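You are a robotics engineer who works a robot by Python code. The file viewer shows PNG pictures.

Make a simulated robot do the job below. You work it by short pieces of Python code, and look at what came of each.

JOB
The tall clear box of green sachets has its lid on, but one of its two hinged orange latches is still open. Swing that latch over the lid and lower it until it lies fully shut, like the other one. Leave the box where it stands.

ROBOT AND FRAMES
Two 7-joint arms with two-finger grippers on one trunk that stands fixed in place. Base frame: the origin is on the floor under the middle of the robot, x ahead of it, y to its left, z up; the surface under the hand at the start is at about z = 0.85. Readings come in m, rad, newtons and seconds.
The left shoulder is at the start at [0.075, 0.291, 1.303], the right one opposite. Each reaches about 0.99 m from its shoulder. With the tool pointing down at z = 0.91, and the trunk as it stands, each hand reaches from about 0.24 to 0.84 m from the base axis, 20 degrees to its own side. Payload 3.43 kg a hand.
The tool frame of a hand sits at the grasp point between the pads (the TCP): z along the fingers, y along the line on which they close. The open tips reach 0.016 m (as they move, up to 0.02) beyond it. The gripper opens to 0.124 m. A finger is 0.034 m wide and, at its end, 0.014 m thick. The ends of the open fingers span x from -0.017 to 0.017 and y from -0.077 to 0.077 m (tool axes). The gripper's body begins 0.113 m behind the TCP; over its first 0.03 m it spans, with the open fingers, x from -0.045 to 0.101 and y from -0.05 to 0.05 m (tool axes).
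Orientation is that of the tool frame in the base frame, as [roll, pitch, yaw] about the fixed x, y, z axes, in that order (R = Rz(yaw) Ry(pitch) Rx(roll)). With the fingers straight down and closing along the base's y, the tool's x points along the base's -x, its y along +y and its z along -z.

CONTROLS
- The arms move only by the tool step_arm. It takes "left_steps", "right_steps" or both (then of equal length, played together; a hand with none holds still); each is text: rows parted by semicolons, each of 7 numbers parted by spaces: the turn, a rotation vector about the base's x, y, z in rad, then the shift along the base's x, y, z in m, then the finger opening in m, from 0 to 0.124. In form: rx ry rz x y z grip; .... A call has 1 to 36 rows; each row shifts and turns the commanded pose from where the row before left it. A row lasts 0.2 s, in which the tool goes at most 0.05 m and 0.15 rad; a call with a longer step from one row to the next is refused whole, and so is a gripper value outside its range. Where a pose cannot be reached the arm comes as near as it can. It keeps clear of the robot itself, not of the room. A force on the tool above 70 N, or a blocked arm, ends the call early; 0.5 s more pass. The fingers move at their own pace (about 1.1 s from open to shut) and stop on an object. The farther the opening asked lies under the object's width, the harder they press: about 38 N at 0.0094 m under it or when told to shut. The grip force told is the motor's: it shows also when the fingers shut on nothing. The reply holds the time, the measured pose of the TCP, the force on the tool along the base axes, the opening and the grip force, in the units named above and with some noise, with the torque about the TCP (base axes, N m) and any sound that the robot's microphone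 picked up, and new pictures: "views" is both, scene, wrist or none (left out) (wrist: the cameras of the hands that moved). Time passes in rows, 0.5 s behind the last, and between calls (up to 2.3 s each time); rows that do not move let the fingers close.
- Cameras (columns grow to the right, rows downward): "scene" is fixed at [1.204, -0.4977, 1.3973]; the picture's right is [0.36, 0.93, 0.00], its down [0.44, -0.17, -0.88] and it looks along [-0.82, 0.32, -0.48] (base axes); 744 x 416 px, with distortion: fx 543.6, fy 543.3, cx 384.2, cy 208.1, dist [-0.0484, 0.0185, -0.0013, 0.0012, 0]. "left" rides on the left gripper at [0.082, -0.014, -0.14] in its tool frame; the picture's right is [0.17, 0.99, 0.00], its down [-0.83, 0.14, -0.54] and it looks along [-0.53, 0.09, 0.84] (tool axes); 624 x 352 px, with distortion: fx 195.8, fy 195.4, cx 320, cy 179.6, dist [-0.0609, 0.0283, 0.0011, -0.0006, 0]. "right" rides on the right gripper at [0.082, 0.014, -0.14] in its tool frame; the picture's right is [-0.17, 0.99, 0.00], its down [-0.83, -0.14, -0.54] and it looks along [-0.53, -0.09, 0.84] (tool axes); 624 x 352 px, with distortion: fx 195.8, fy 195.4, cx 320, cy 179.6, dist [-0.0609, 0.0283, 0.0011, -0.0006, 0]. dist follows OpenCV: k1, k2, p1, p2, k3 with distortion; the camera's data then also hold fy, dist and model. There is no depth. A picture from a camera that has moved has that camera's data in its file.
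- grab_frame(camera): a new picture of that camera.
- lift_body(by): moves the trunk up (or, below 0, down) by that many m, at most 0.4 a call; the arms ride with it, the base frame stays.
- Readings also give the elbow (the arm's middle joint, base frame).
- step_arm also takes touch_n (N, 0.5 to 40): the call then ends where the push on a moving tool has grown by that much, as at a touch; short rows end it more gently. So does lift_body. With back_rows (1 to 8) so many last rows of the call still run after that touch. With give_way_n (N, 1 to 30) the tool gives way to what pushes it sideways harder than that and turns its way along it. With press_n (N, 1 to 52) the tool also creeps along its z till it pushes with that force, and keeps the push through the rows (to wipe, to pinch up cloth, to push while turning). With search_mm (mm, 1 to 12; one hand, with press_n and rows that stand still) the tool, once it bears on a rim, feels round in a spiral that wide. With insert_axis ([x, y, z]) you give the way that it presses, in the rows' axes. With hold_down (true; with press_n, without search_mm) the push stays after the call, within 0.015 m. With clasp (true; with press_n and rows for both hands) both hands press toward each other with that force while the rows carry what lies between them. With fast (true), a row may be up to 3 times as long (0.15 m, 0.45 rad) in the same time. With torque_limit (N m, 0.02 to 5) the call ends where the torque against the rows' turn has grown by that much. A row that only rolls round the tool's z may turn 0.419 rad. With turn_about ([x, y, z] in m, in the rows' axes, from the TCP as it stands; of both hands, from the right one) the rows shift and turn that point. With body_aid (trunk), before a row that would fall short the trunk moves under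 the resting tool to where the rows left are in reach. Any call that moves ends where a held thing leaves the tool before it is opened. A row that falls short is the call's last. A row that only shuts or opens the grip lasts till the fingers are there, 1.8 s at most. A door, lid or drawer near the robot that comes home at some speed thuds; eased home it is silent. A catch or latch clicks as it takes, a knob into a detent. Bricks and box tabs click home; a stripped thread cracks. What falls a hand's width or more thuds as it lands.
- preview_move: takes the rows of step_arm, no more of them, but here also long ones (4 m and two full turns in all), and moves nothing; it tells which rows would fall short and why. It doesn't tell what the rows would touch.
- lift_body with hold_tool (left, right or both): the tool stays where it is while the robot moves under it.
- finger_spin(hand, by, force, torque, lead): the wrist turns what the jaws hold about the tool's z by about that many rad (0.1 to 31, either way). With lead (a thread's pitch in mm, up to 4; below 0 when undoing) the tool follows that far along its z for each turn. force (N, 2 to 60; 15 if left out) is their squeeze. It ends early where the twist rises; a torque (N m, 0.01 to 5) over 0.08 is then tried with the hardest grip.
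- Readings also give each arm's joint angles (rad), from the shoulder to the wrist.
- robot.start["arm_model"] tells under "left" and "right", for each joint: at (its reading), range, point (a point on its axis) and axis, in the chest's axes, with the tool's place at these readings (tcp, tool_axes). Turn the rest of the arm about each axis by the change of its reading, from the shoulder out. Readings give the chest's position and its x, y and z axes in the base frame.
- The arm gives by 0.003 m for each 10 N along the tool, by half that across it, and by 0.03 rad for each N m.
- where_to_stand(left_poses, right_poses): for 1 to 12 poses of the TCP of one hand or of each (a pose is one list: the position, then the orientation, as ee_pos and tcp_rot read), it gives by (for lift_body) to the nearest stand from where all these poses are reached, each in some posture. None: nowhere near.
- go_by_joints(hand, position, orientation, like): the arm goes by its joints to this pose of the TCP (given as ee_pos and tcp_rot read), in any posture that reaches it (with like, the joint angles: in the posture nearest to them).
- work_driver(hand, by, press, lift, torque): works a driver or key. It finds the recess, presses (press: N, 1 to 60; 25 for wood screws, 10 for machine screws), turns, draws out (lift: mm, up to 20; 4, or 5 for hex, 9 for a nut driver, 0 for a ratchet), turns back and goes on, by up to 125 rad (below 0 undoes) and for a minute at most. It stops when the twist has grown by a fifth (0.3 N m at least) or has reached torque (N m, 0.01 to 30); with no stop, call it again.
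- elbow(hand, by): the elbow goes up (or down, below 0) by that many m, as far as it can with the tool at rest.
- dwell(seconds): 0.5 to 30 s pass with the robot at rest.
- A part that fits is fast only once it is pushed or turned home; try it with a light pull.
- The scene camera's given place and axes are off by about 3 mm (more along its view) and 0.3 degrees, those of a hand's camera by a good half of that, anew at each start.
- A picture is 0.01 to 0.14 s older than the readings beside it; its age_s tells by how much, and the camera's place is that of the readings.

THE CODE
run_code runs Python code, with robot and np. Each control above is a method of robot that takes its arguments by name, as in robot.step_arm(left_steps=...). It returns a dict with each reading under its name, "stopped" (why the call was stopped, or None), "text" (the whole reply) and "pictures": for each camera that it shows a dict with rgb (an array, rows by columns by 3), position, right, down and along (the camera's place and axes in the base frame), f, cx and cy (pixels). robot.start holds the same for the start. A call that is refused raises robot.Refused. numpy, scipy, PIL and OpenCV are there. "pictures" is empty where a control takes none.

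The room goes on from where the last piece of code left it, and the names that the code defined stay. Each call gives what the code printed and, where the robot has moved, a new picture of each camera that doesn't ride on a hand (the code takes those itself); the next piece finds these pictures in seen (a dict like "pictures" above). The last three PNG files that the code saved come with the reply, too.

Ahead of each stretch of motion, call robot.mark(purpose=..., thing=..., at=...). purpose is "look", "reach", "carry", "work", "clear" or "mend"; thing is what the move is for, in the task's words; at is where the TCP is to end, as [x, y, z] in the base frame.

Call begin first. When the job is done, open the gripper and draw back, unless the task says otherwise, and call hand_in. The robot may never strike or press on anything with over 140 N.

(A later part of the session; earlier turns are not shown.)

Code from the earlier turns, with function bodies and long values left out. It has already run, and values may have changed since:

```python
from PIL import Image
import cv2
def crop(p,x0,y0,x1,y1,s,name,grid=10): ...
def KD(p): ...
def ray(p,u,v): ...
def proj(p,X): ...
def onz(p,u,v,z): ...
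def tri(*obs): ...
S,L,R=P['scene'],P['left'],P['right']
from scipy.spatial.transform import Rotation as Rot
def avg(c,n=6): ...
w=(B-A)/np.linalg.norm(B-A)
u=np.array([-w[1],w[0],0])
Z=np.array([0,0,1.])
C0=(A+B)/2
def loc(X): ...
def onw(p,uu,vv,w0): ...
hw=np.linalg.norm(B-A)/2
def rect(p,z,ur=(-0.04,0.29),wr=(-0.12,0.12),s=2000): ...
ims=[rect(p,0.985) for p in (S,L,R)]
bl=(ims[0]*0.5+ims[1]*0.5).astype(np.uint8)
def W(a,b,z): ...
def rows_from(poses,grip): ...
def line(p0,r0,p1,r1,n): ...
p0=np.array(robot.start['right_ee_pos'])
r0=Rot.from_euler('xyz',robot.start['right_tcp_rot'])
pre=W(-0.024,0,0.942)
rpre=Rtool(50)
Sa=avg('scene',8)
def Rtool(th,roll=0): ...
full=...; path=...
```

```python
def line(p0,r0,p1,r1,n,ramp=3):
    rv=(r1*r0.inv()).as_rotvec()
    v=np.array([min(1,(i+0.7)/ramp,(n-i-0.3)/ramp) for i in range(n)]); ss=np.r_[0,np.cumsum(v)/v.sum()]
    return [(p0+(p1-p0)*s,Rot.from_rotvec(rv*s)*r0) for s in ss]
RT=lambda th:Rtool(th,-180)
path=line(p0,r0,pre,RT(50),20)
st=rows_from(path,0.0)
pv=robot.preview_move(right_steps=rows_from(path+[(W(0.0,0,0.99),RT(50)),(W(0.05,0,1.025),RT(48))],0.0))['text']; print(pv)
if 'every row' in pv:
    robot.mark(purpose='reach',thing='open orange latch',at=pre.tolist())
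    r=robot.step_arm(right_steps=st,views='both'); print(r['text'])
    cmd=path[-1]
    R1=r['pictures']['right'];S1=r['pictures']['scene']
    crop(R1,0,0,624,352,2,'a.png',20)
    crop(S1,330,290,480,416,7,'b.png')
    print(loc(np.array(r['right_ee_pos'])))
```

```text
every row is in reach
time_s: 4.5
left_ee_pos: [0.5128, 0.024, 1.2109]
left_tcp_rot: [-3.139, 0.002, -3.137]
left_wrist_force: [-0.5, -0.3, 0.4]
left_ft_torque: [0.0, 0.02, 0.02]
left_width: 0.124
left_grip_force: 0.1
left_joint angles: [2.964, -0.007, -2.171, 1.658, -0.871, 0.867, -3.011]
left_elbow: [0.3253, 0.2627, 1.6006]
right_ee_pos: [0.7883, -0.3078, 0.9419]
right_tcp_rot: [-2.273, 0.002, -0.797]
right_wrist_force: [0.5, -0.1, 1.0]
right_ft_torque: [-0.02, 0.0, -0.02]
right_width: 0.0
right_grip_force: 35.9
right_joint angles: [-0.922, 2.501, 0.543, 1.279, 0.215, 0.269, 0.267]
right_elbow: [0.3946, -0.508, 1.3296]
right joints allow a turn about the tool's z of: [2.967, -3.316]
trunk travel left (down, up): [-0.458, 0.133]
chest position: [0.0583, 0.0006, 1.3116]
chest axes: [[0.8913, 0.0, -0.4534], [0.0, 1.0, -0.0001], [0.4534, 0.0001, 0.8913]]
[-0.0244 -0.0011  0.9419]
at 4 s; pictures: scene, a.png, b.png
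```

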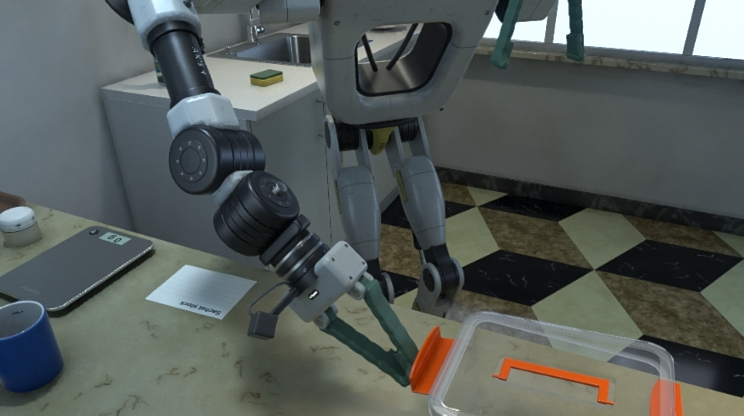

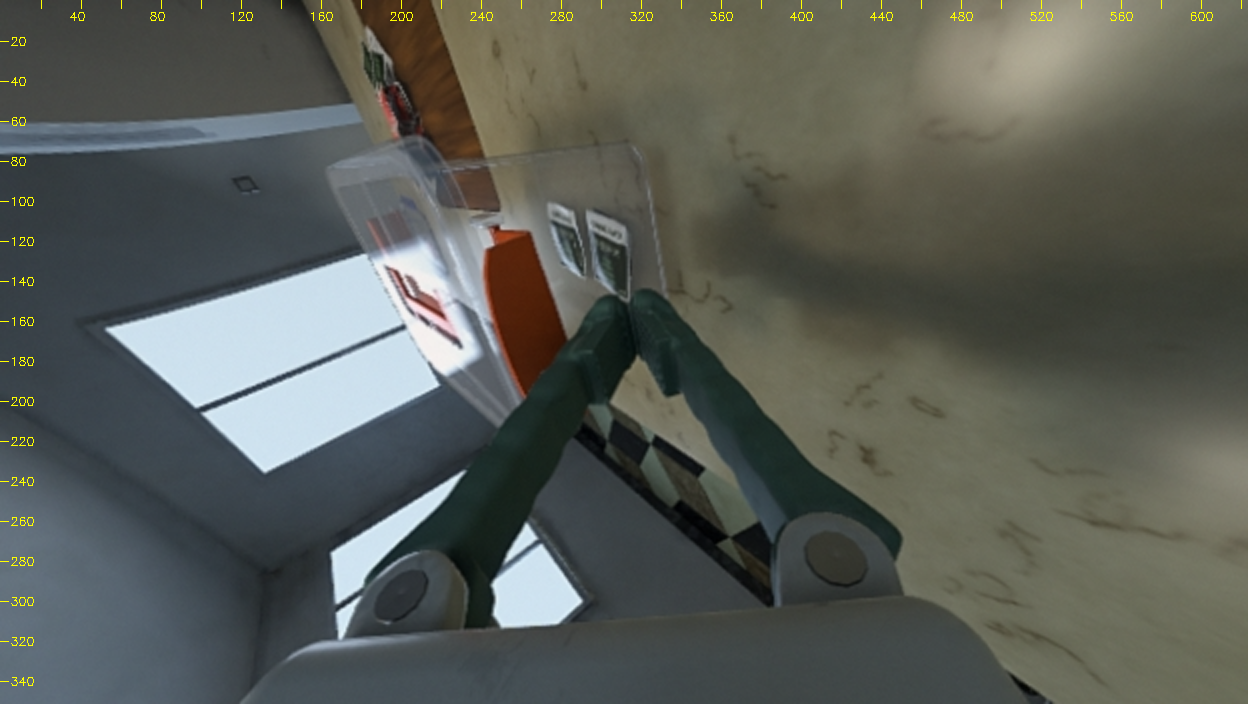

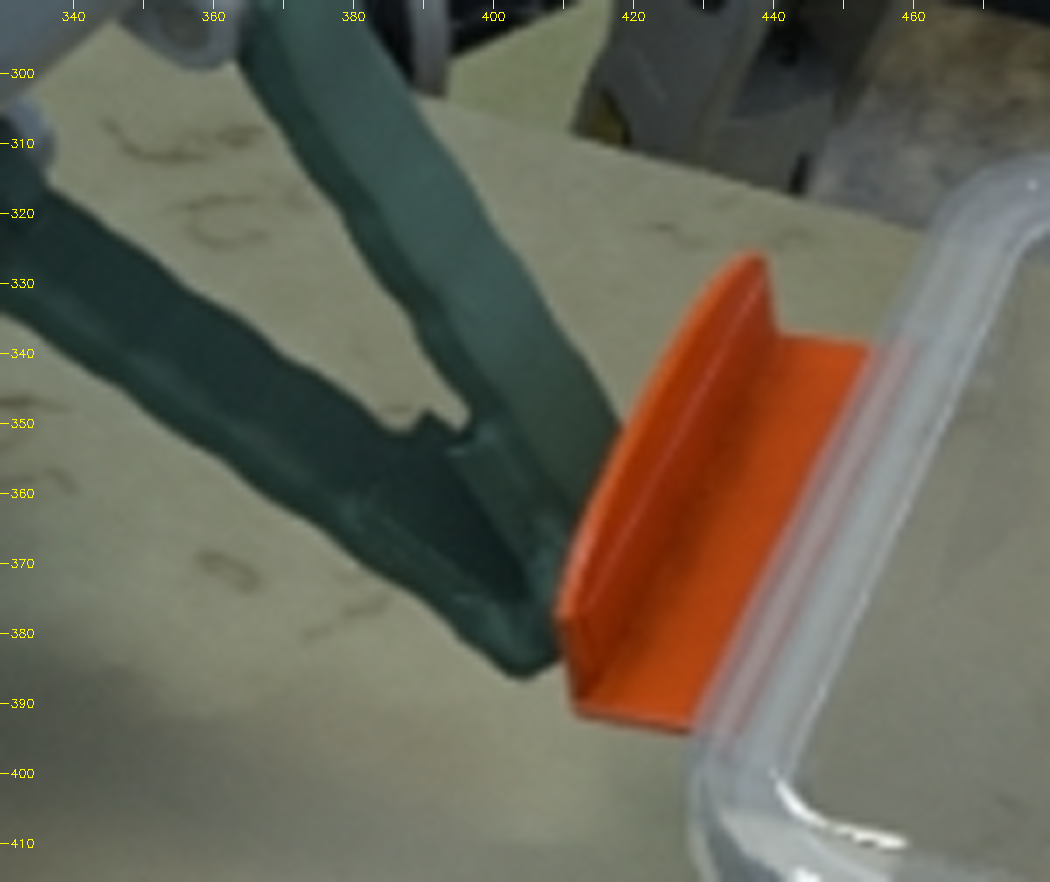

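```python
R1=avg('right',6); S1=avg('scene',6)
def virt(p,target,fov_f=1500,size=(1200,900)):
    a=target-p['position'];a/=np.linalg.norm(a); rr=np.cross(a,Z);rr/=np.linalg.norm(rr); dd=np.cross(a,rr)
    X,Y=np.meshgrid(np.arange(size[0])-size[0]/2,np.arange(size[1])-size[1]/2)
    D=a+X.reshape(-1,1)/fov_f*rr+Y.reshape(-1,1)/fov_f*dd
    C=np.stack([D@p['right'],D@p['down'],D@p['along']],1); x=C[:,0]/C[:,2];y=C[:,1]/C[:,2];r2=x*x+y*y
    k1,k2,p1,p2,_=p['dist'];k=1+k1*r2+k2*r2*r2
    xd=x*k+2*p1*x*y+p2*(r2+2*x*x);yd=y*k+p1*(r2+2*y*y)+2*p2*x*y
    im=cv2.remap(p['rgb'],(xd*p['f']+p['cx']).astype(np.float32).reshape(X.shape),(yd*p['fy']+p['cy']).astype(np.float32).reshape(X.shape),cv2.INTER_CUBIC)
    return dict(rgb=im,position=p['position'],right=rr,down=dd,along=a,f=fov_f,fy=fov_f,cx=size[0]/2,cy=size[1]/2,dist=np.zeros(5))
V1=virt(R1,W(0.02,0,0.965),1200)
g=lambda im,ga=0.7:(255*(im/255.)**ga).astype(np.uint8)
Image.fromarray(g(V1['rgb'])).save('a.png')
```

```text
at 4 s; pictures: a.png
```

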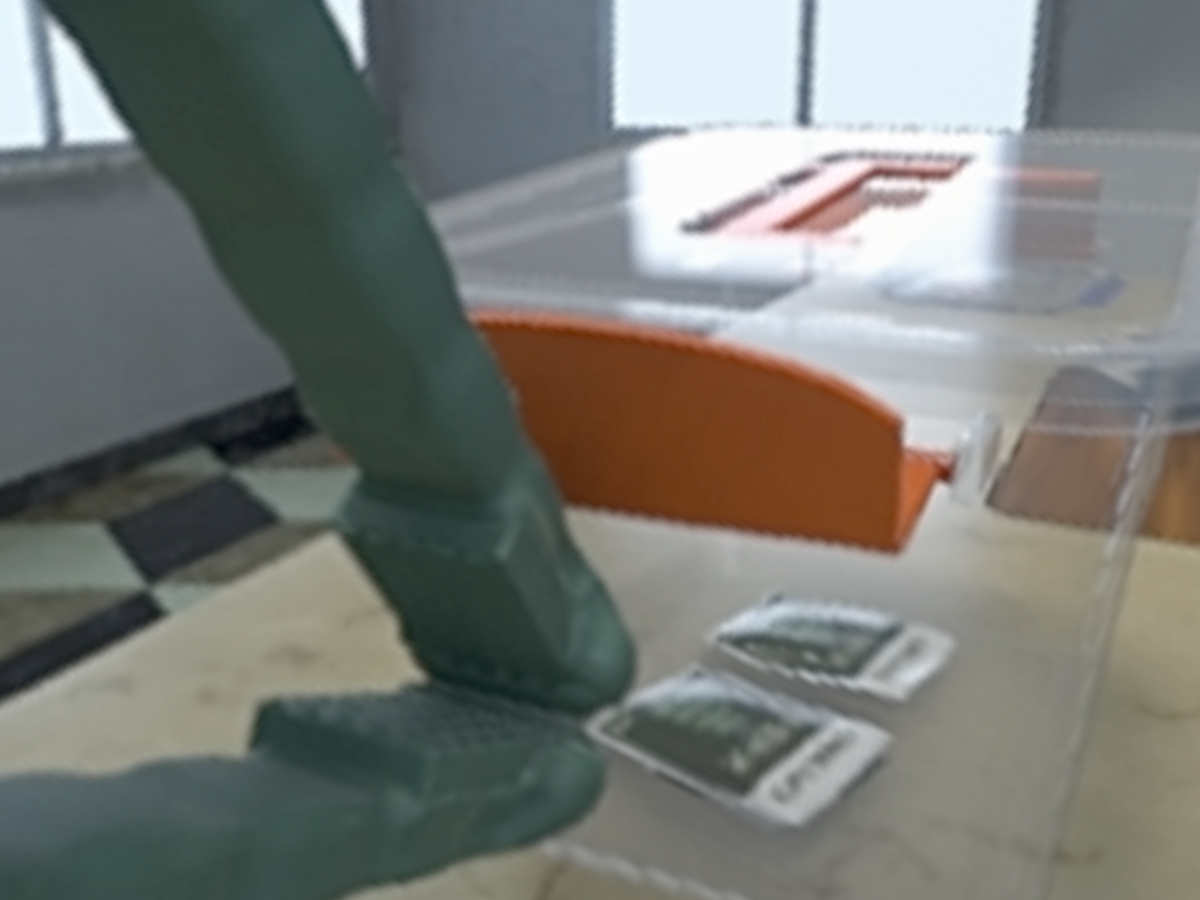

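```python
for n,obs in [('corner',[(S1,411.5,391.8),(V1,900,553),(L,172.5,210)]),('tip',[(S1,409,377.5),(V1,898,425),(L,167.5,214)]),('hinge',[(S1,434.5,395),(V1,940,467)])]:
    X,e=tri(*obs); print(n,loc(X),e)
for w0 in (0.044,0.046,0.048):
    print(w0,[ (n,loc(onw(V1,*px,w0))[[0,2]]) for n,px in [('corner',(900,553)),('tip',(898,425)),('pin',(938,467)),('closed top',(1100,173)),('closed bot',(1098,258))]])
print('flap mid top',loc(onw(V1,585,318,0)))
tcp=np.array(r['right_ee_pos']); Rm=Rot.from_euler('xyz',r['right_tcp_rot'])
for n,px in [('up centre',(590,665)),('up front',(637,660)),('lo centre',(562,780)),('lo front',(606,770)),('up outer',(600,580)),('up outer2',(530,440)),('up outer3',(400,170))]:
    X=onw(V1,*px,0.013); print(n,loc(X),Rm.inv().apply(X-tcp))
print('scene lo tip',loc(onw(S1,404,381,0.013)))
print(loc(V1['position']))
```

```text
corner [0.0018 0.0495 0.9626] [array([0.2, 1.1]), array([-18.6,   8.1]), array([-0.6,  0.8])]
tip [-0.0013  0.0488  0.9807] [array([0.7, 1.5]), array([-18.3,   5.1]), array([-0.9,  0.6])]
hinge [0.0261 0.0501 0.9692] [array([-0.5,  1.4]), array([-7.1, -7.6])]
0.044 [('corner', array([0.0381, 0.9492])), ('tip', array([0.0296, 0.9725])), ('pin', array([0.0629, 0.9561])), ('closed top', array([0.2947, 0.989 ])), ('closed bot', array([0.3274, 0.9567]))]
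0.046 [('corner', array([0.0287, 0.9531])), ('tip', array([0.0207, 0.9751])), ('pin', array([0.0522, 0.9596])), ('closed top', array([0.2719, 0.9908])), ('closed bot', array([0.3028, 0.9601]))]
0.048 [('corner', array([0.0193, 0.9569])), ('tip', array([0.0118, 0.9778])), ('pin', array([0.0416, 0.9631])), ('closed top', array([0.249 , 0.9925])), ('closed bot', array([0.2783, 0.9636]))]
flap mid top [ 0.0151 -0.      0.9869]
up centre [-0.0084  0.013   0.9439] [ 0.0142 -0.0118  0.0109]
up front [0.0068 0.013  0.9375] [ 0.0142 -0.0168  0.0266]
lo centre [-0.0166  0.013   0.9304] [0.0142 0.0038 0.0133]
lo front [-0.0034  0.013   0.9244] [ 0.0142 -0.0002  0.0272]
up outer [-0.0053  0.013   0.9554] [ 0.0142 -0.0226  0.0058]
up outer2 [-0.0234  0.013   0.9805] [ 0.0141 -0.0301 -0.0242]
up outer3 [-0.0463  0.013   1.0132] [ 0.0139 -0.0403 -0.0628]
scene lo tip [-0.0216  0.013   0.935 ]
[-0.1398  0.082   1.0224]
at 4 s; pictures: none, as the robot has not moved
```

```python
from scipy.optimize import least_squares
def v2p(V,p,x,y): return proj(p,p['position']+ray(V,x,y))[0]
def corr(p,e):
    M=np.stack([p['right'],p['down'],p['along']],1); M2=M@Rot.from_rotvec(e[:3]).as_matrix()
    q=dict(p); q['position']=p['position']+M@e[3:]; q['right'],q['down'],q['along']=M2.T; return q
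cams={'S':(S,0),'L':(L,1),'R':(R,2),'R1':(R1,2)}
pts={'cnear':[('S',440.5,337.3),('L',192,195),('R',399,217)],
'cfar':[('S',411.5,391.8),('L',172.5,210),('R',376,235),('R1',*v2p(V1,R1,900,553))],
'tfar':[('S',409,377.5),('L',167.5,214),('R',377,239),('R1',*v2p(V1,R1,898,425))],
'hinge':[('S',434.5,395),('R1',*v2p(V1,R1,938,467))],
'card1':[('S',221.3,319.2),('L',83.5,52),('R',295.3,121)],'card2':[('S',257,281.3),('L',101.7,12.5),('R',316,83.7)],
'card3':[('S',185.3,264.5),('R',256.5,44.7)],'card4':[('S',145,298.3),('R',239.5,89)],
}
names=list(pts); X0=[tri(*[(cams[c][0],a,b) for c,a,b in pts[n]])[0] for n in names]
def res(x):
    E=x[:18].reshape(3,6); X=x[18:].reshape(-1,3); o=[]
    for n,Xi in zip(names,X):
        for c,a,b in pts[n]:
            p,i=cams[c]; o+=list((proj(corr(p,E[i]),Xi)[0]-[a,b])/0.6)
    o+=list(E[0]/[.005,.005,.005,.003,.003,.005])
    for i in (1,2): o+=list(E[i]/[.0035,.0035,.0035,.002,.002,.003])
    o+=[(X[0,2]-X[1,2])/0.0003]+[(X[4,2]-X[k,2])/0.0003 for k in (5,6,7)]+[(X[1]-X[k])@w/0.0006 for k in (2,3)]
    return np.array(o)
sol=least_squares(res,np.r_[np.zeros(18),np.ravel(X0)],x_scale=0.003); E=sol.x[:18].reshape(3,6)
print(E,sol.cost)
for n,X in zip(names,sol.x[18:].reshape(-1,3)): print(n,loc(X))
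R1c=corr(R1,E[2]);S1c=corr(S1,E[0])
def overlay(p,tcp,Rm,target,f,size=(900,700),zc=0.012):
    V=virt(p,target,f,size); im=g(V['rgb']).copy()
    for sx in (0.015,):
        for sy in (-1,1):
            c=np.array([[sx,sy*0.007+0.007*np.cos(a),zc+0.007*np.sin(a)] for a in np.linspace(0,2*np.pi,30)])
            cv2.polylines(im,[proj(V,tcp+Rm.apply(c)).round().astype(np.int32)],True,(255,255,0),1)
    return im
Image.fromarray(np.hstack([overlay(R1c,tcp,Rm,W(0,0.02,0.955),1200,(700,700)),overlay(S1c,tcp,Rm,W(0,0.0,0.955),4000,(700,700))])).save('a.png')
```

```text
[[-0.0011 -0.0035  0.0007  0.0009 -0.0002 -0.0012]
 [-0.0001 -0.0012  0.0001 -0.0005  0.     -0.0008]
 [-0.0038  0.0015  0.0033  0.0028  0.0021  0.0003]] 6.918853307041587
cnear [-0.0002 -0.0412  0.9621]
cfar [0.0003 0.0484 0.9621]
tfar [-0.0032  0.048   0.98  ]
hinge [0.0246 0.0479 0.9665]
card1 [-0.3577 -0.0596  0.8497]
card2 [-0.3656 -0.1628  0.8498]
card3 [-0.5133 -0.1507  0.8498]
card4 [-0.5056 -0.0476  0.8497]
at 4 s; pictures: a.png
```

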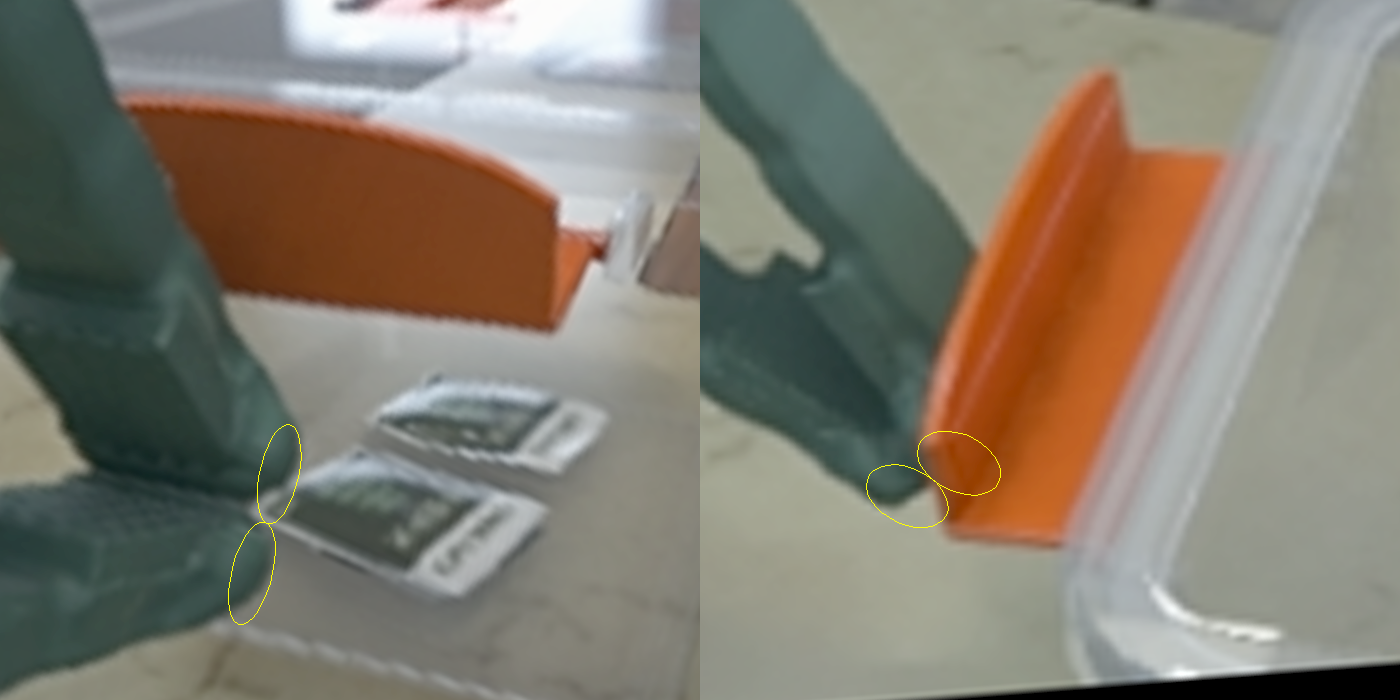

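```python
from scipy.interpolate import CubicSpline
def tcp_for(c,th,which=1,w0=0.003):
    t=np.radians(th); zz=np.array([np.sin(t),-np.cos(t)]); yy=np.array([np.cos(t),np.sin(t)])
    q=np.array(c)-0.011*zz-which*0.0065*yy
    return W(q[0],w0,q[1])
def spline(ps,step):
    ps=np.array(ps); s=np.r_[0,np.cumsum(np.linalg.norm(np.diff(ps,axis=0),axis=1))]
    n=int(np.ceil(s[-1]/step)); return CubicSpline(s,ps,bc_type='natural')(np.linspace(0,s[-1],n+1))
cu=[(-0.005,0.9415),(0.0,0.946),(0.0012,0.952),(0.001,0.959),(0.0012,0.9659),(0.0025,0.9715),(0.0045,0.976),(0.0075,0.980),(0.0105,0.983)]
ps=spline([cmd[0]]+[tcp_for(c,50,1,0.002 if i==0 else 0.003) for i,c in enumerate(cu)],0.004)
path=[(p,RT(50)) for p in ps]
robot.mark(purpose='work',thing='open orange latch',at=ps[-1].tolist())
r=robot.step_arm(right_steps=rows_from(path,0.0),touch_n=6,views='both'); cmd=path[-1]
def show(r):
    print(r['stopped'],[l for l in r['text'].split('\n') if not l.startswith(('left','chest','trunk'))]); print(loc(np.array(r['right_ee_pos'])))
    Rr=r['pictures']['right'];Ss=r['pictures']['scene']
    V=virt(Rr,W(0.03,0.015,0.98),1200); Image.fromarray(g(V['rgb'])).save('a.png')
    crop(Ss,390,290,710,416,4,'b.png'); crop(Ss,400,300,500,416,8,'c.png',5)
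    return Rr,Ss,V
R2,S2,V2=show(r)
```

```text
None ['time_s: 7.6', 'right_ee_pos: [0.8072, -0.2951, 0.9869]', 'right_tcp_rot: [-2.27, 0.002, -0.798]', 'right_wrist_force: [0.2, -0.7, -0.2]', 'right_ft_torque: [0.0, 0.02, -0.02]', 'right_width: 0.0', 'right_grip_force: 35.6', 'right_joint angles: [-0.874, 2.506, 0.62, 1.271, 0.108, 0.305, 0.269]', 'right_elbow: [0.3959, -0.5057, 1.3474]', "right joints allow a turn about the tool's z of: [3.142, -3.316]"]
[-0.002   0.0029  0.9869]
at 8 s; pictures: scene, a.png, b.png, c.png
```

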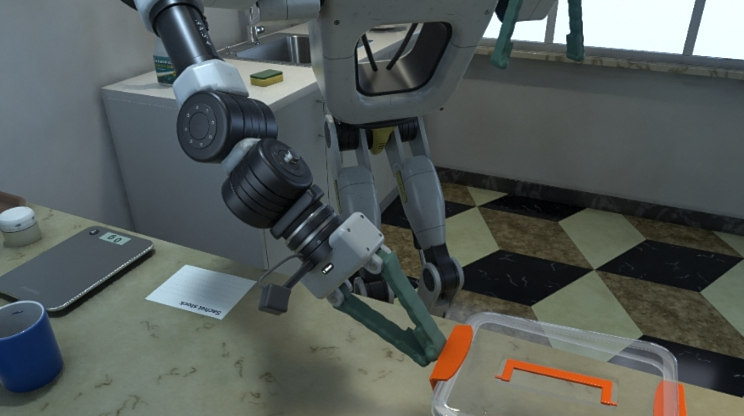

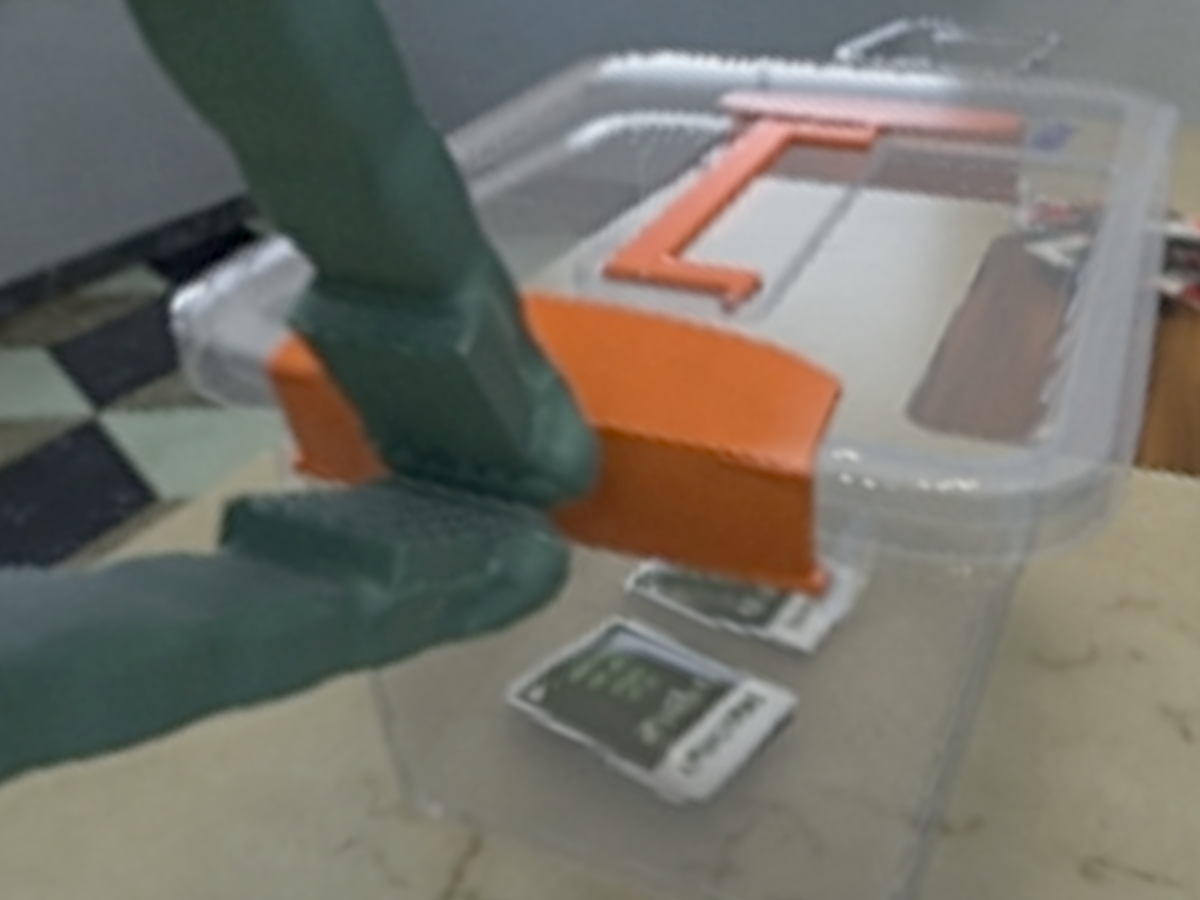

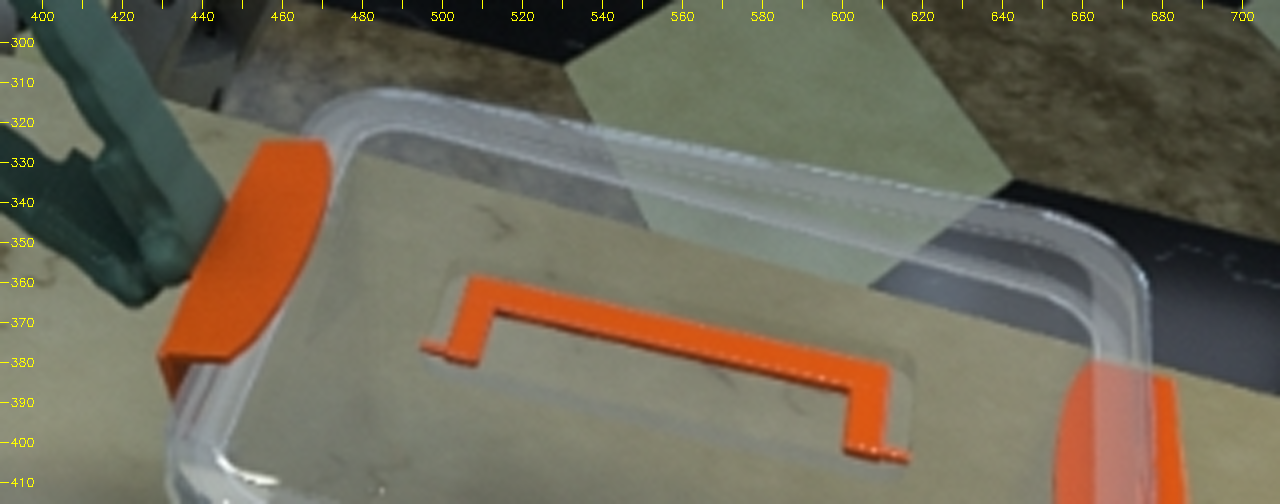

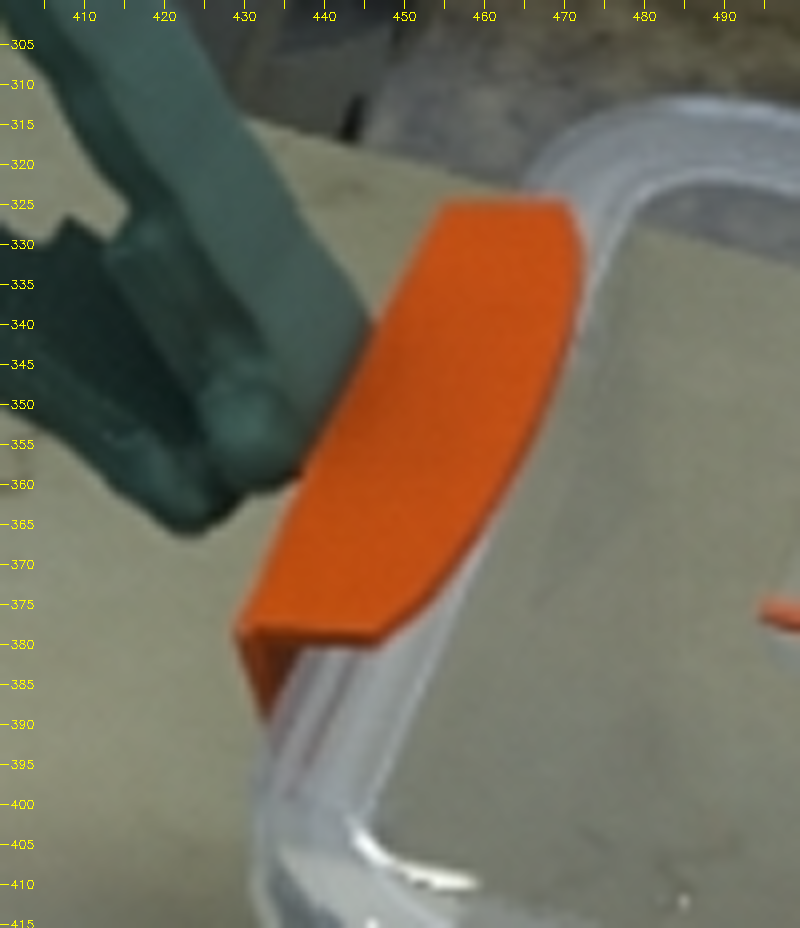

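```python
S2=avg('scene',6)
for n,px,w0 in [('corner far',(429,378),hw),('tip far',(446.5,378.7),hw),('corner near',(455,324.7),-hw),('tip near',(470,324.7),-hw),('tip mid',(466.5,352),0),('closed outer near',(682.3,384.2),-hw),('closed tip near',(662.5,379.5),-hw)]:
    print(n,loc(onw(S2,*px,w0)))
V2c=virt(corr(R2,E[2]),W(0.03,0.015,0.98),1200,(10,10))
R2c=corr(R2,E[2]);S2c=corr(S2,E[0])
for n,a,b in [('corner far',(429,378),(812,472)),('tip far',(446.5,378.7),(840,380)),('corner near',(455,324.7),(267,366)),('closed tip near',(662.5,379.5),(720,101)),('handle corner L',(507,358.5),(605,267)),('pinL',(495,375.5),(730,303))]:
    X,e=tri((S2c,*a),(R2c,*v2p(V2,R2,*b))); print(n,loc(X),e)
tcp=np.array(r['right_ee_pos']); Rm=Rot.from_euler('xyz',r['right_tcp_rot'])
print(loc(cmd[0]),loc(tcp))
Image.fromarray(np.hstack([overlay(R2c,tcp,Rm,W(0.015,0.02,0.985),1200,(700,700),0.011),overlay(S2c,tcp,Rm,W(0.015,0.0,0.985),4000,(700,700),0.011)])).save('a.png')
```

```text
corner far [0.0182 0.0455 0.9873]
tip far [0.0363 0.0455 0.9941]
corner near [ 0.0161 -0.0455  0.9849]
tip near [ 0.0334 -0.0455  0.991 ]
tip mid [ 0.043  -0.      0.9928]
closed outer near [ 0.2519 -0.0455  0.9903]
closed tip near [ 0.2339 -0.0455  0.9894]
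corner far [0.0179 0.0475 0.9877] [array([-0. ,  0.1]), array([-0.1,  0.2])]
tip far [0.0357 0.0462 0.9934] [array([ 0.1, -0.1]), array([ 0.1, -0.1])]
corner near [ 0.0161 -0.0414  0.9874] [array([ 0.1, -0.2]), array([ 0.1, -0.2])]
closed tip near [ 0.2331 -0.044   0.9895] [array([ 0. , -0.1]), array([ 0., -0.])]
handle corner L [ 0.0828 -0.0127  0.9873] [array([ 0.1, -0.3]), array([ 0.1, -0.2])]
pinL [0.0773 0.0151 0.9861] [array([ 0.1, -0.1]), array([ 0.1, -0.1])]
[-0.0021  0.003   0.9851] [-0.002   0.0029  0.9869]
at 8 s; pictures: a.png
```

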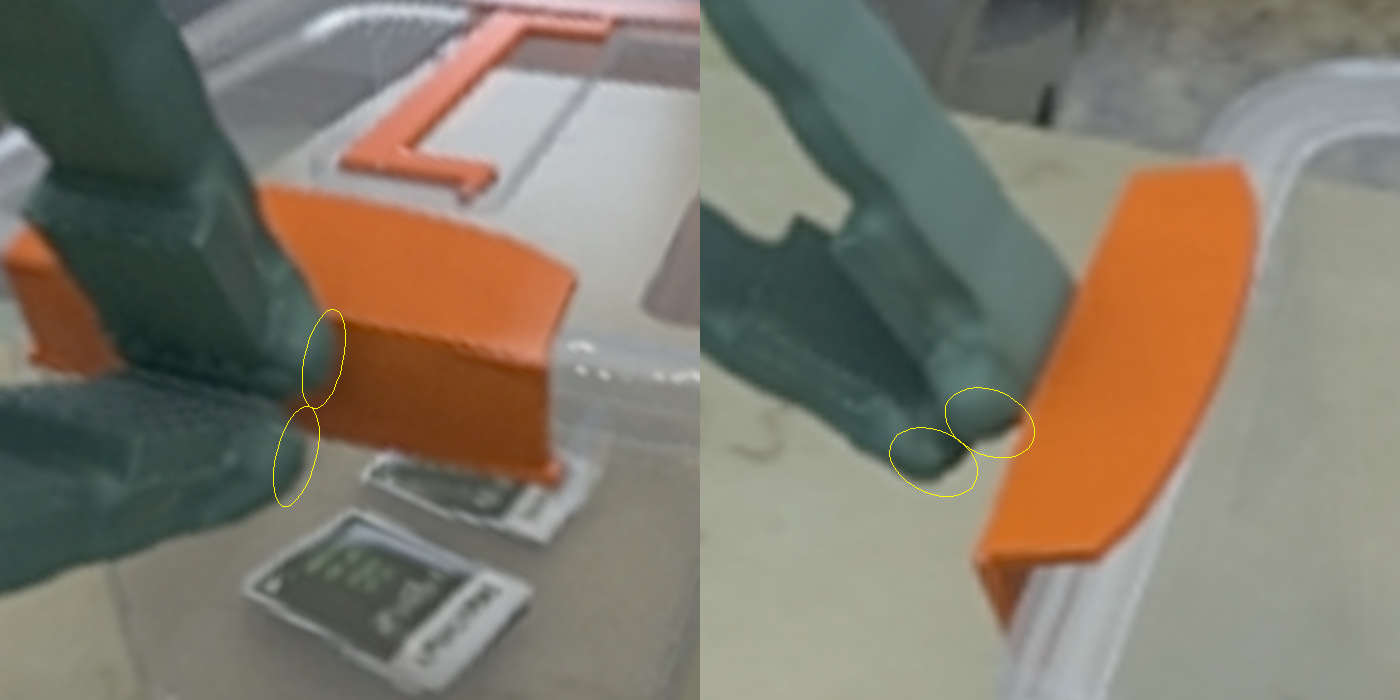

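```python
a=spline([cmd[0]]+[tcp_for(c,50,-1) for c in [(0.0012,0.981),(0.006,0.991),(0.015,0.9995),(0.026,1.0035),(0.032,1.0025)]],0.005)
b=spline([tcp_for(c,50,-1) for c in [(0.032,1.0025),(0.036,0.9992),(0.041,0.9962),(0.0452,0.9936)]],0.002)
c=spline([tcp_for(c,50,-1) for c in [(0.0452,0.9936),(0.0464,0.9915),(0.047,0.989)]],0.001)
ps=np.vstack([a,b[1:],c[1:]]); path=[(p,RT(50)) for p in ps]; print(len(ps))
st=rows_from(path,0.0); pv=robot.preview_move(right_steps=st)['text']; print(pv)
if 'every row' in pv:
    robot.mark(purpose='work',thing='open orange latch',at=ps[-1].tolist())
    r=robot.step_arm(right_steps=st,touch_n=6,views='both'); cmd=path[-1]
    R3,S3,V3=show(r); print(loc(cmd[0]))
```

```text
24
every row is in reach
stopped in row 22 (right hand): the force on the tool changed by as much as was asked; the commanded pose now lies on the row's line, as far along as the tool got ['time_s: 12.5', 'right_ee_pos: [0.8391, -0.2649, 1.0088]', 'right_tcp_rot: [-2.272, 0.003, -0.799]', 'right_wrist_force: [0.0, -0.2, 2.5]', 'right_ft_torque: [-0.01, 0.01, 0.02]', 'right_width: 0.0', 'right_grip_force: 35.3', 'right_joint angles: [-0.906, 2.567, 0.737, 1.169, 0.002, 0.346, 0.267]', 'right_elbow: [0.4082, -0.4823, 1.3454]', "right joints allow a turn about the tool's z of: [3.142, -3.142]", 'heard: click', "stopped in row 22 (right hand): the force on the tool changed by as much as was asked; the commanded pose now lies on the row's line, as far along as the tool got"]
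[0.042  0.0035 1.0088]
[0.0428 0.003  1.001 ]
at 12 s; pictures: scene, a.png, b.png, c.png
```

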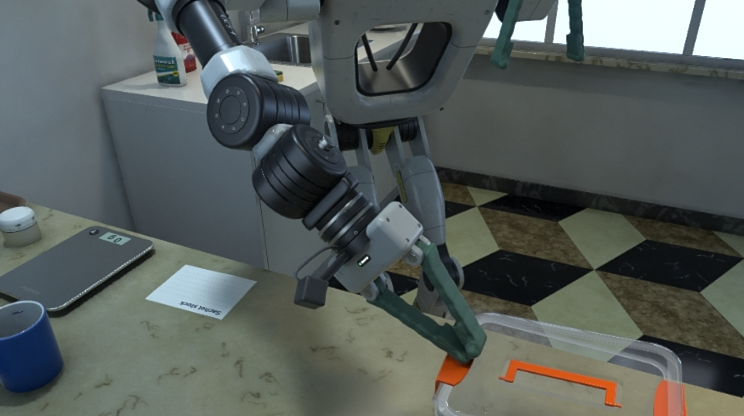

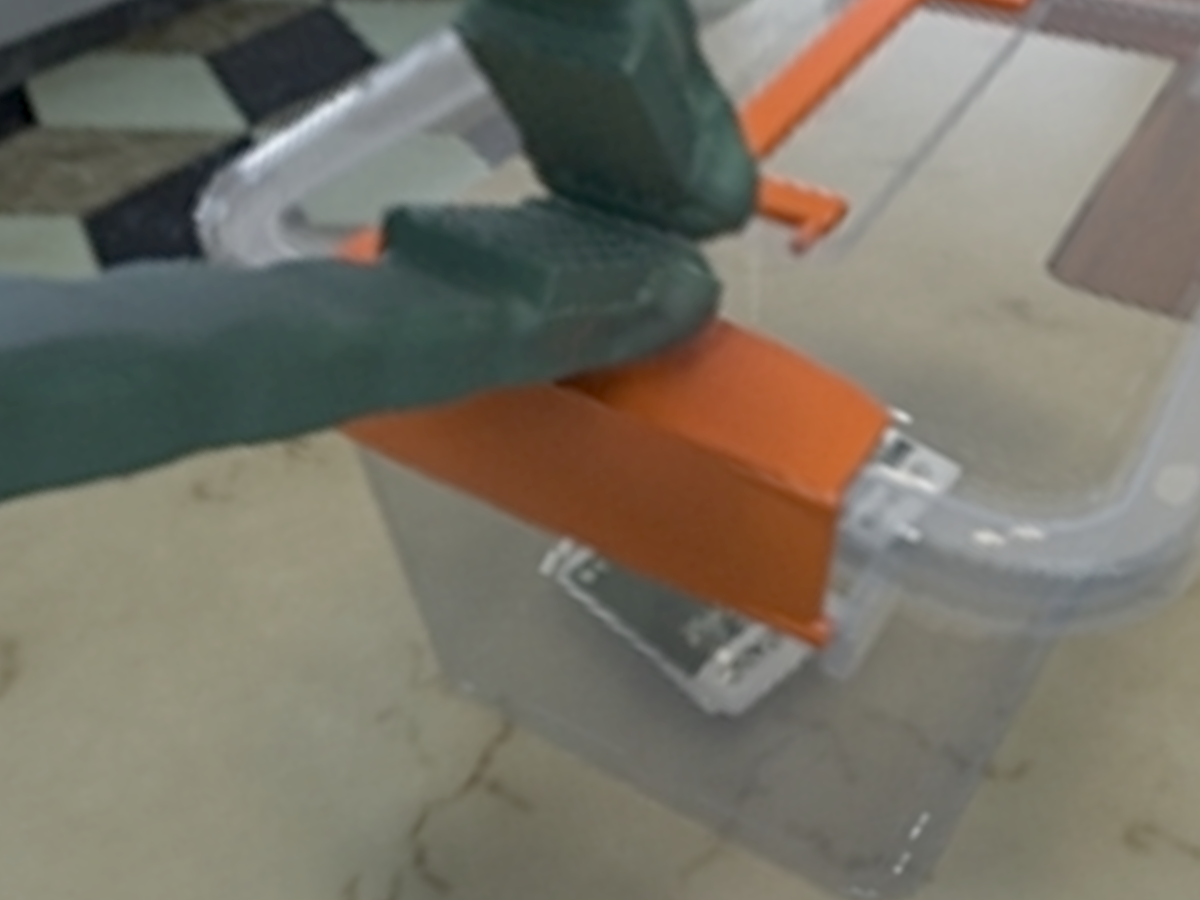

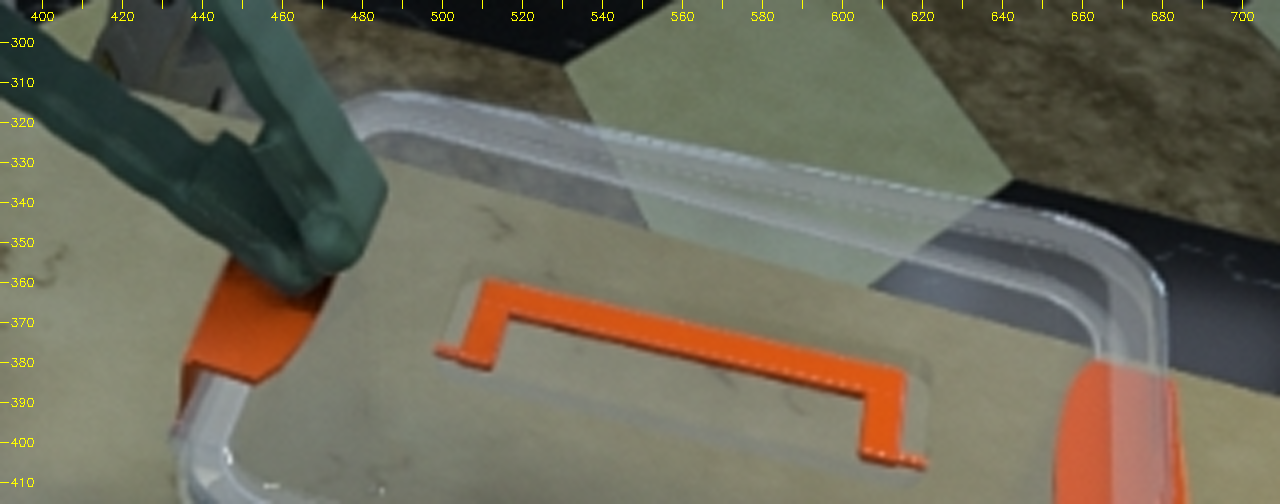

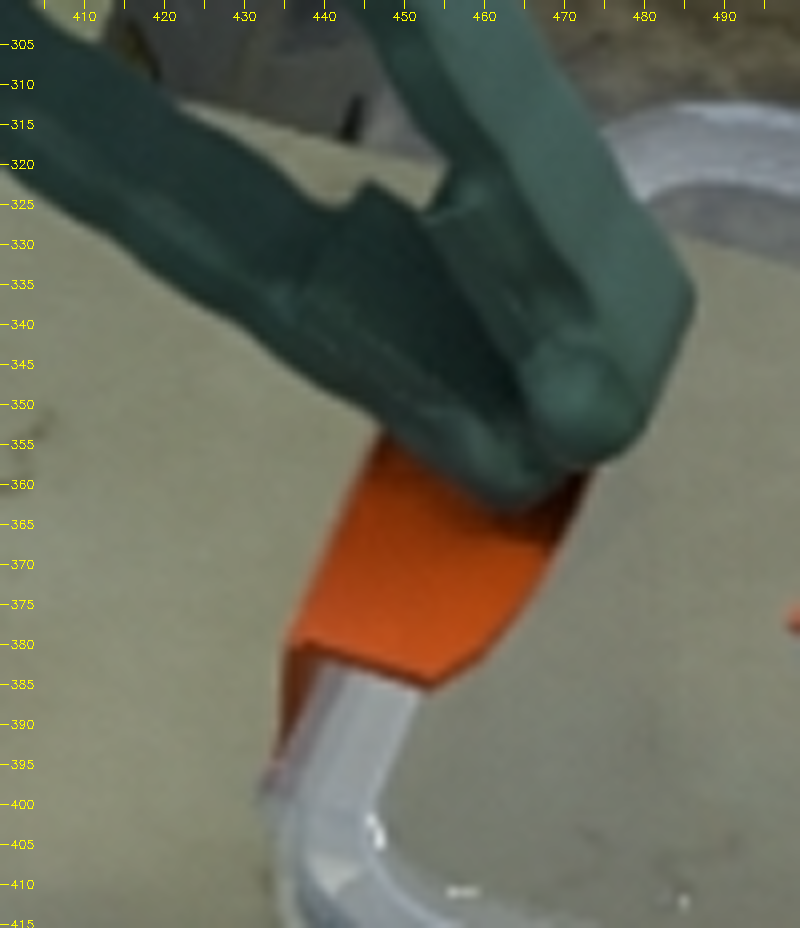

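```python
R3c=corr(R3,E[2]);S3a=avg('scene',6);S3c=corr(S3a,E[0])
o={}
for n,a,b in [('corner far',(435.5,379.5),(838,500)),('tip far',(453.3,384.3),(888,411)),('hinge',(434,395.5),(822,632))]:
    X,e=tri((S3c,*a),(R3c,*v2p(V3,R3,*b))); o[n]=loc(X); print(n,loc(X),e,loc(onw(S3c,*a,0.047)),loc(onw(R3c,*v2p(V3,R3,*b),0.047)))
for n,px in [('closed outer near',(682.3,384.2)),('closed tip near',(662.5,379.5))]: print(n,loc(onw(S3c,*px,-0.044)))
crop(S3a,425,360,475,405,16,'a.png',5)
```

```text
corner far [0.0249 0.0478 0.9892] [array([ 0.1, -0.1]), array([ 0.1, -0.1])] [0.0246 0.047  0.9882] [0.0271 0.047  0.9873]
tip far [0.0433 0.0465 0.9896] [array([ 0.3, -0.4]), array([ 0.3, -0.5])] [0.0432 0.047  0.9895] [0.0405 0.047  0.9922]
hinge [0.0245 0.0486 0.9668] [array([-0.1,  0.1]), array([-0.1,  0.2])] [0.0241 0.047  0.9652] [0.0296 0.047  0.9606]
closed outer near [ 0.2511 -0.044   0.9904]
closed tip near [ 0.2331 -0.044   0.9894]
at 12 s; pictures: a.png
```

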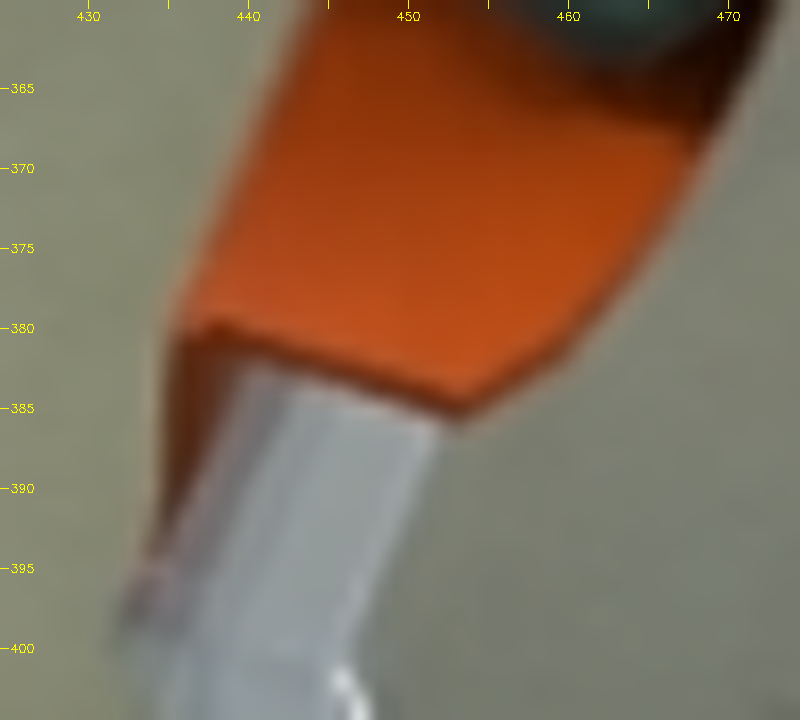

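```python
p1=np.array(r['right_ee_pos'])
offs=[(0,0),(0,0.005),(-0.004,0.016),(-0.015,0.034),(-0.035,0.058),(-0.06,0.083),(-0.085,0.106),(-0.108,0.126),(-0.126,0.141),(-0.137,0.150),(-0.14,0.153)]
path=[(p1+a*u+b*Z,RT(50)) for a,b in offs]
st=rows_from(path[:4],0.0)+'; '+rows_from(path[3:],0.124)
pv=robot.preview_move(right_steps=st)['text']; print(pv)
if 'every row' in pv:
    robot.mark(purpose='clear',thing='orange latch',at=path[-1][0].tolist())
    r=robot.step_arm(right_steps=st,views='both')
    R4,S4,V4=show(r)
    S4a=avg('scene',6); crop(S4a,425,360,475,405,16,'c.png',5)
    V4=virt(avg('right',6),W(0.08,0.0,0.96),2000); Image.fromarray(g(V4['rgb'])).save('a.png')
```

```text
every row is in reach
None ['time_s: 14.7', 'right_ee_pos: [0.7355, -0.364, 1.1604]', 'right_tcp_rot: [-2.265, 0.001, -0.797]', 'right_wrist_force: [0.0, 0.0, 0.4]', 'right_ft_torque: [0.01, -0.01, 0.02]', 'right_width: 0.1239', 'right_grip_force: 0.0', 'right_joint angles: [-0.405, 2.218, 0.614, 1.588, -0.234, 0.417, 0.173]', 'right_elbow: [0.282, -0.585, 1.4427]', "right joints allow a turn about the tool's z of: [3.142, -3.491]"]
[-0.1014  0.0023  1.1604]
at 15 s; pictures: scene, b.png, c.png, a.png
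```

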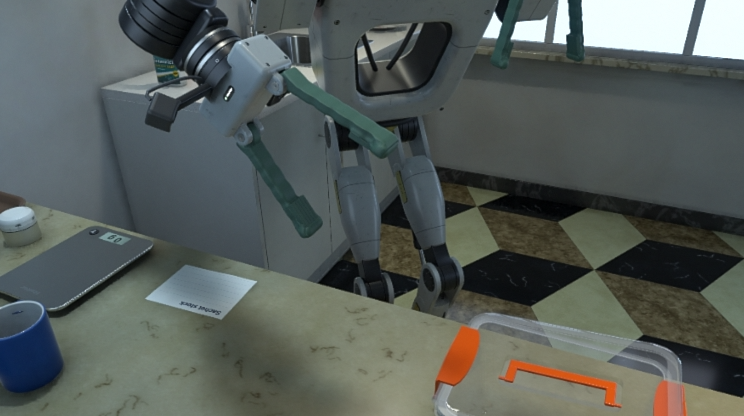

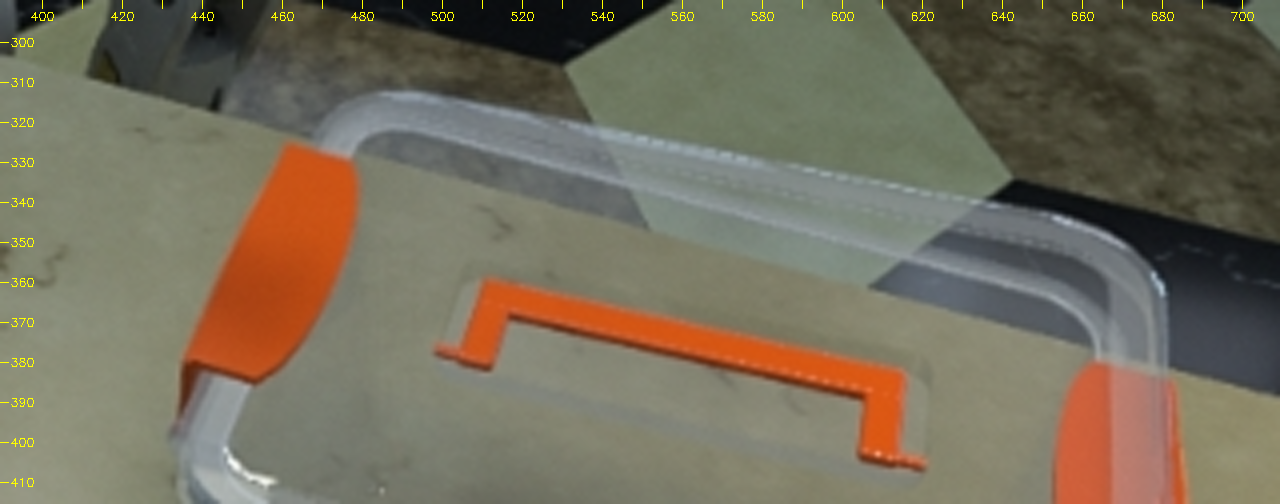

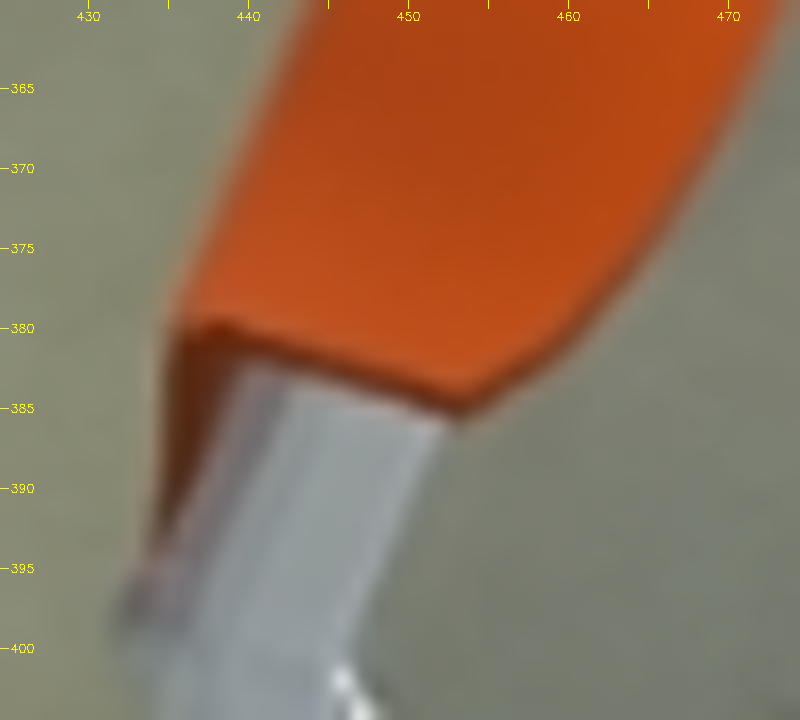

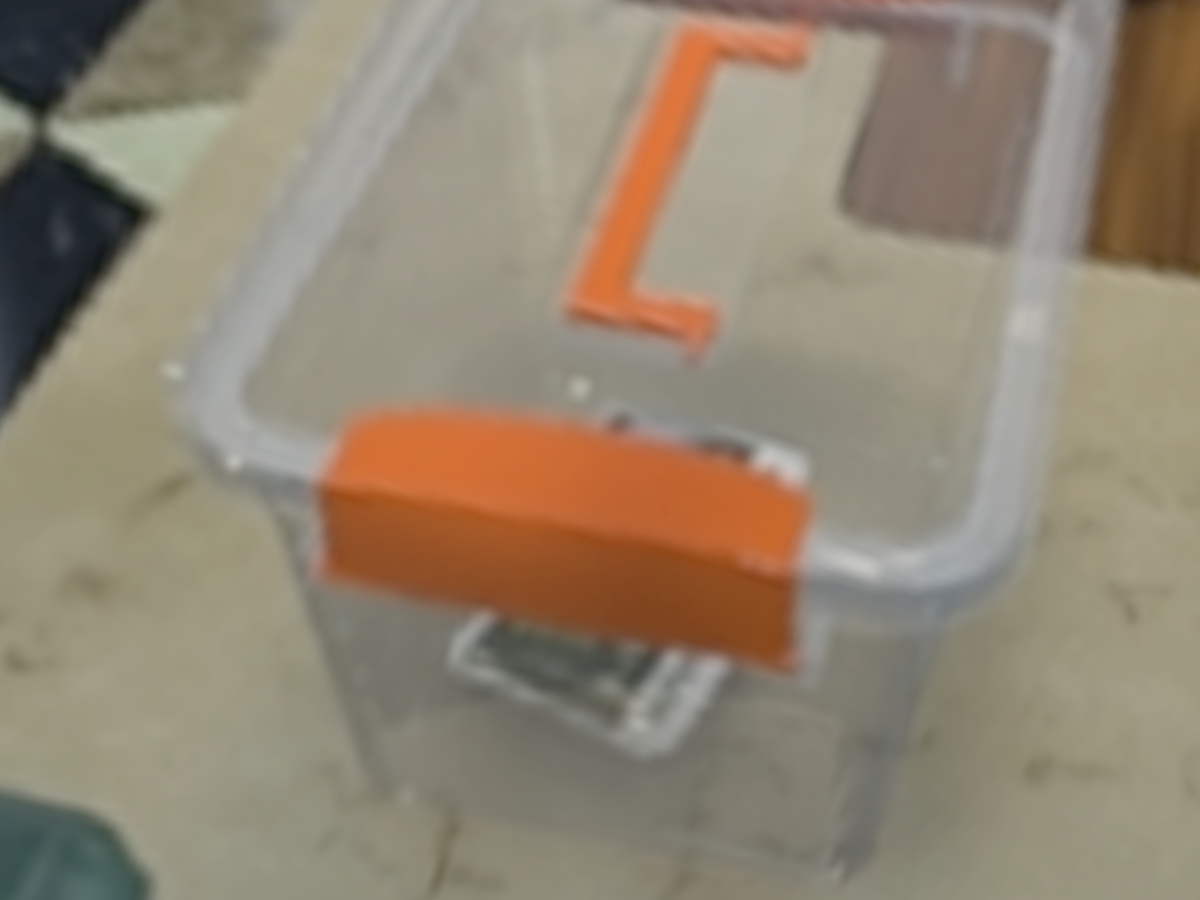

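Request:
hand_in()

```text
Handed in.
```

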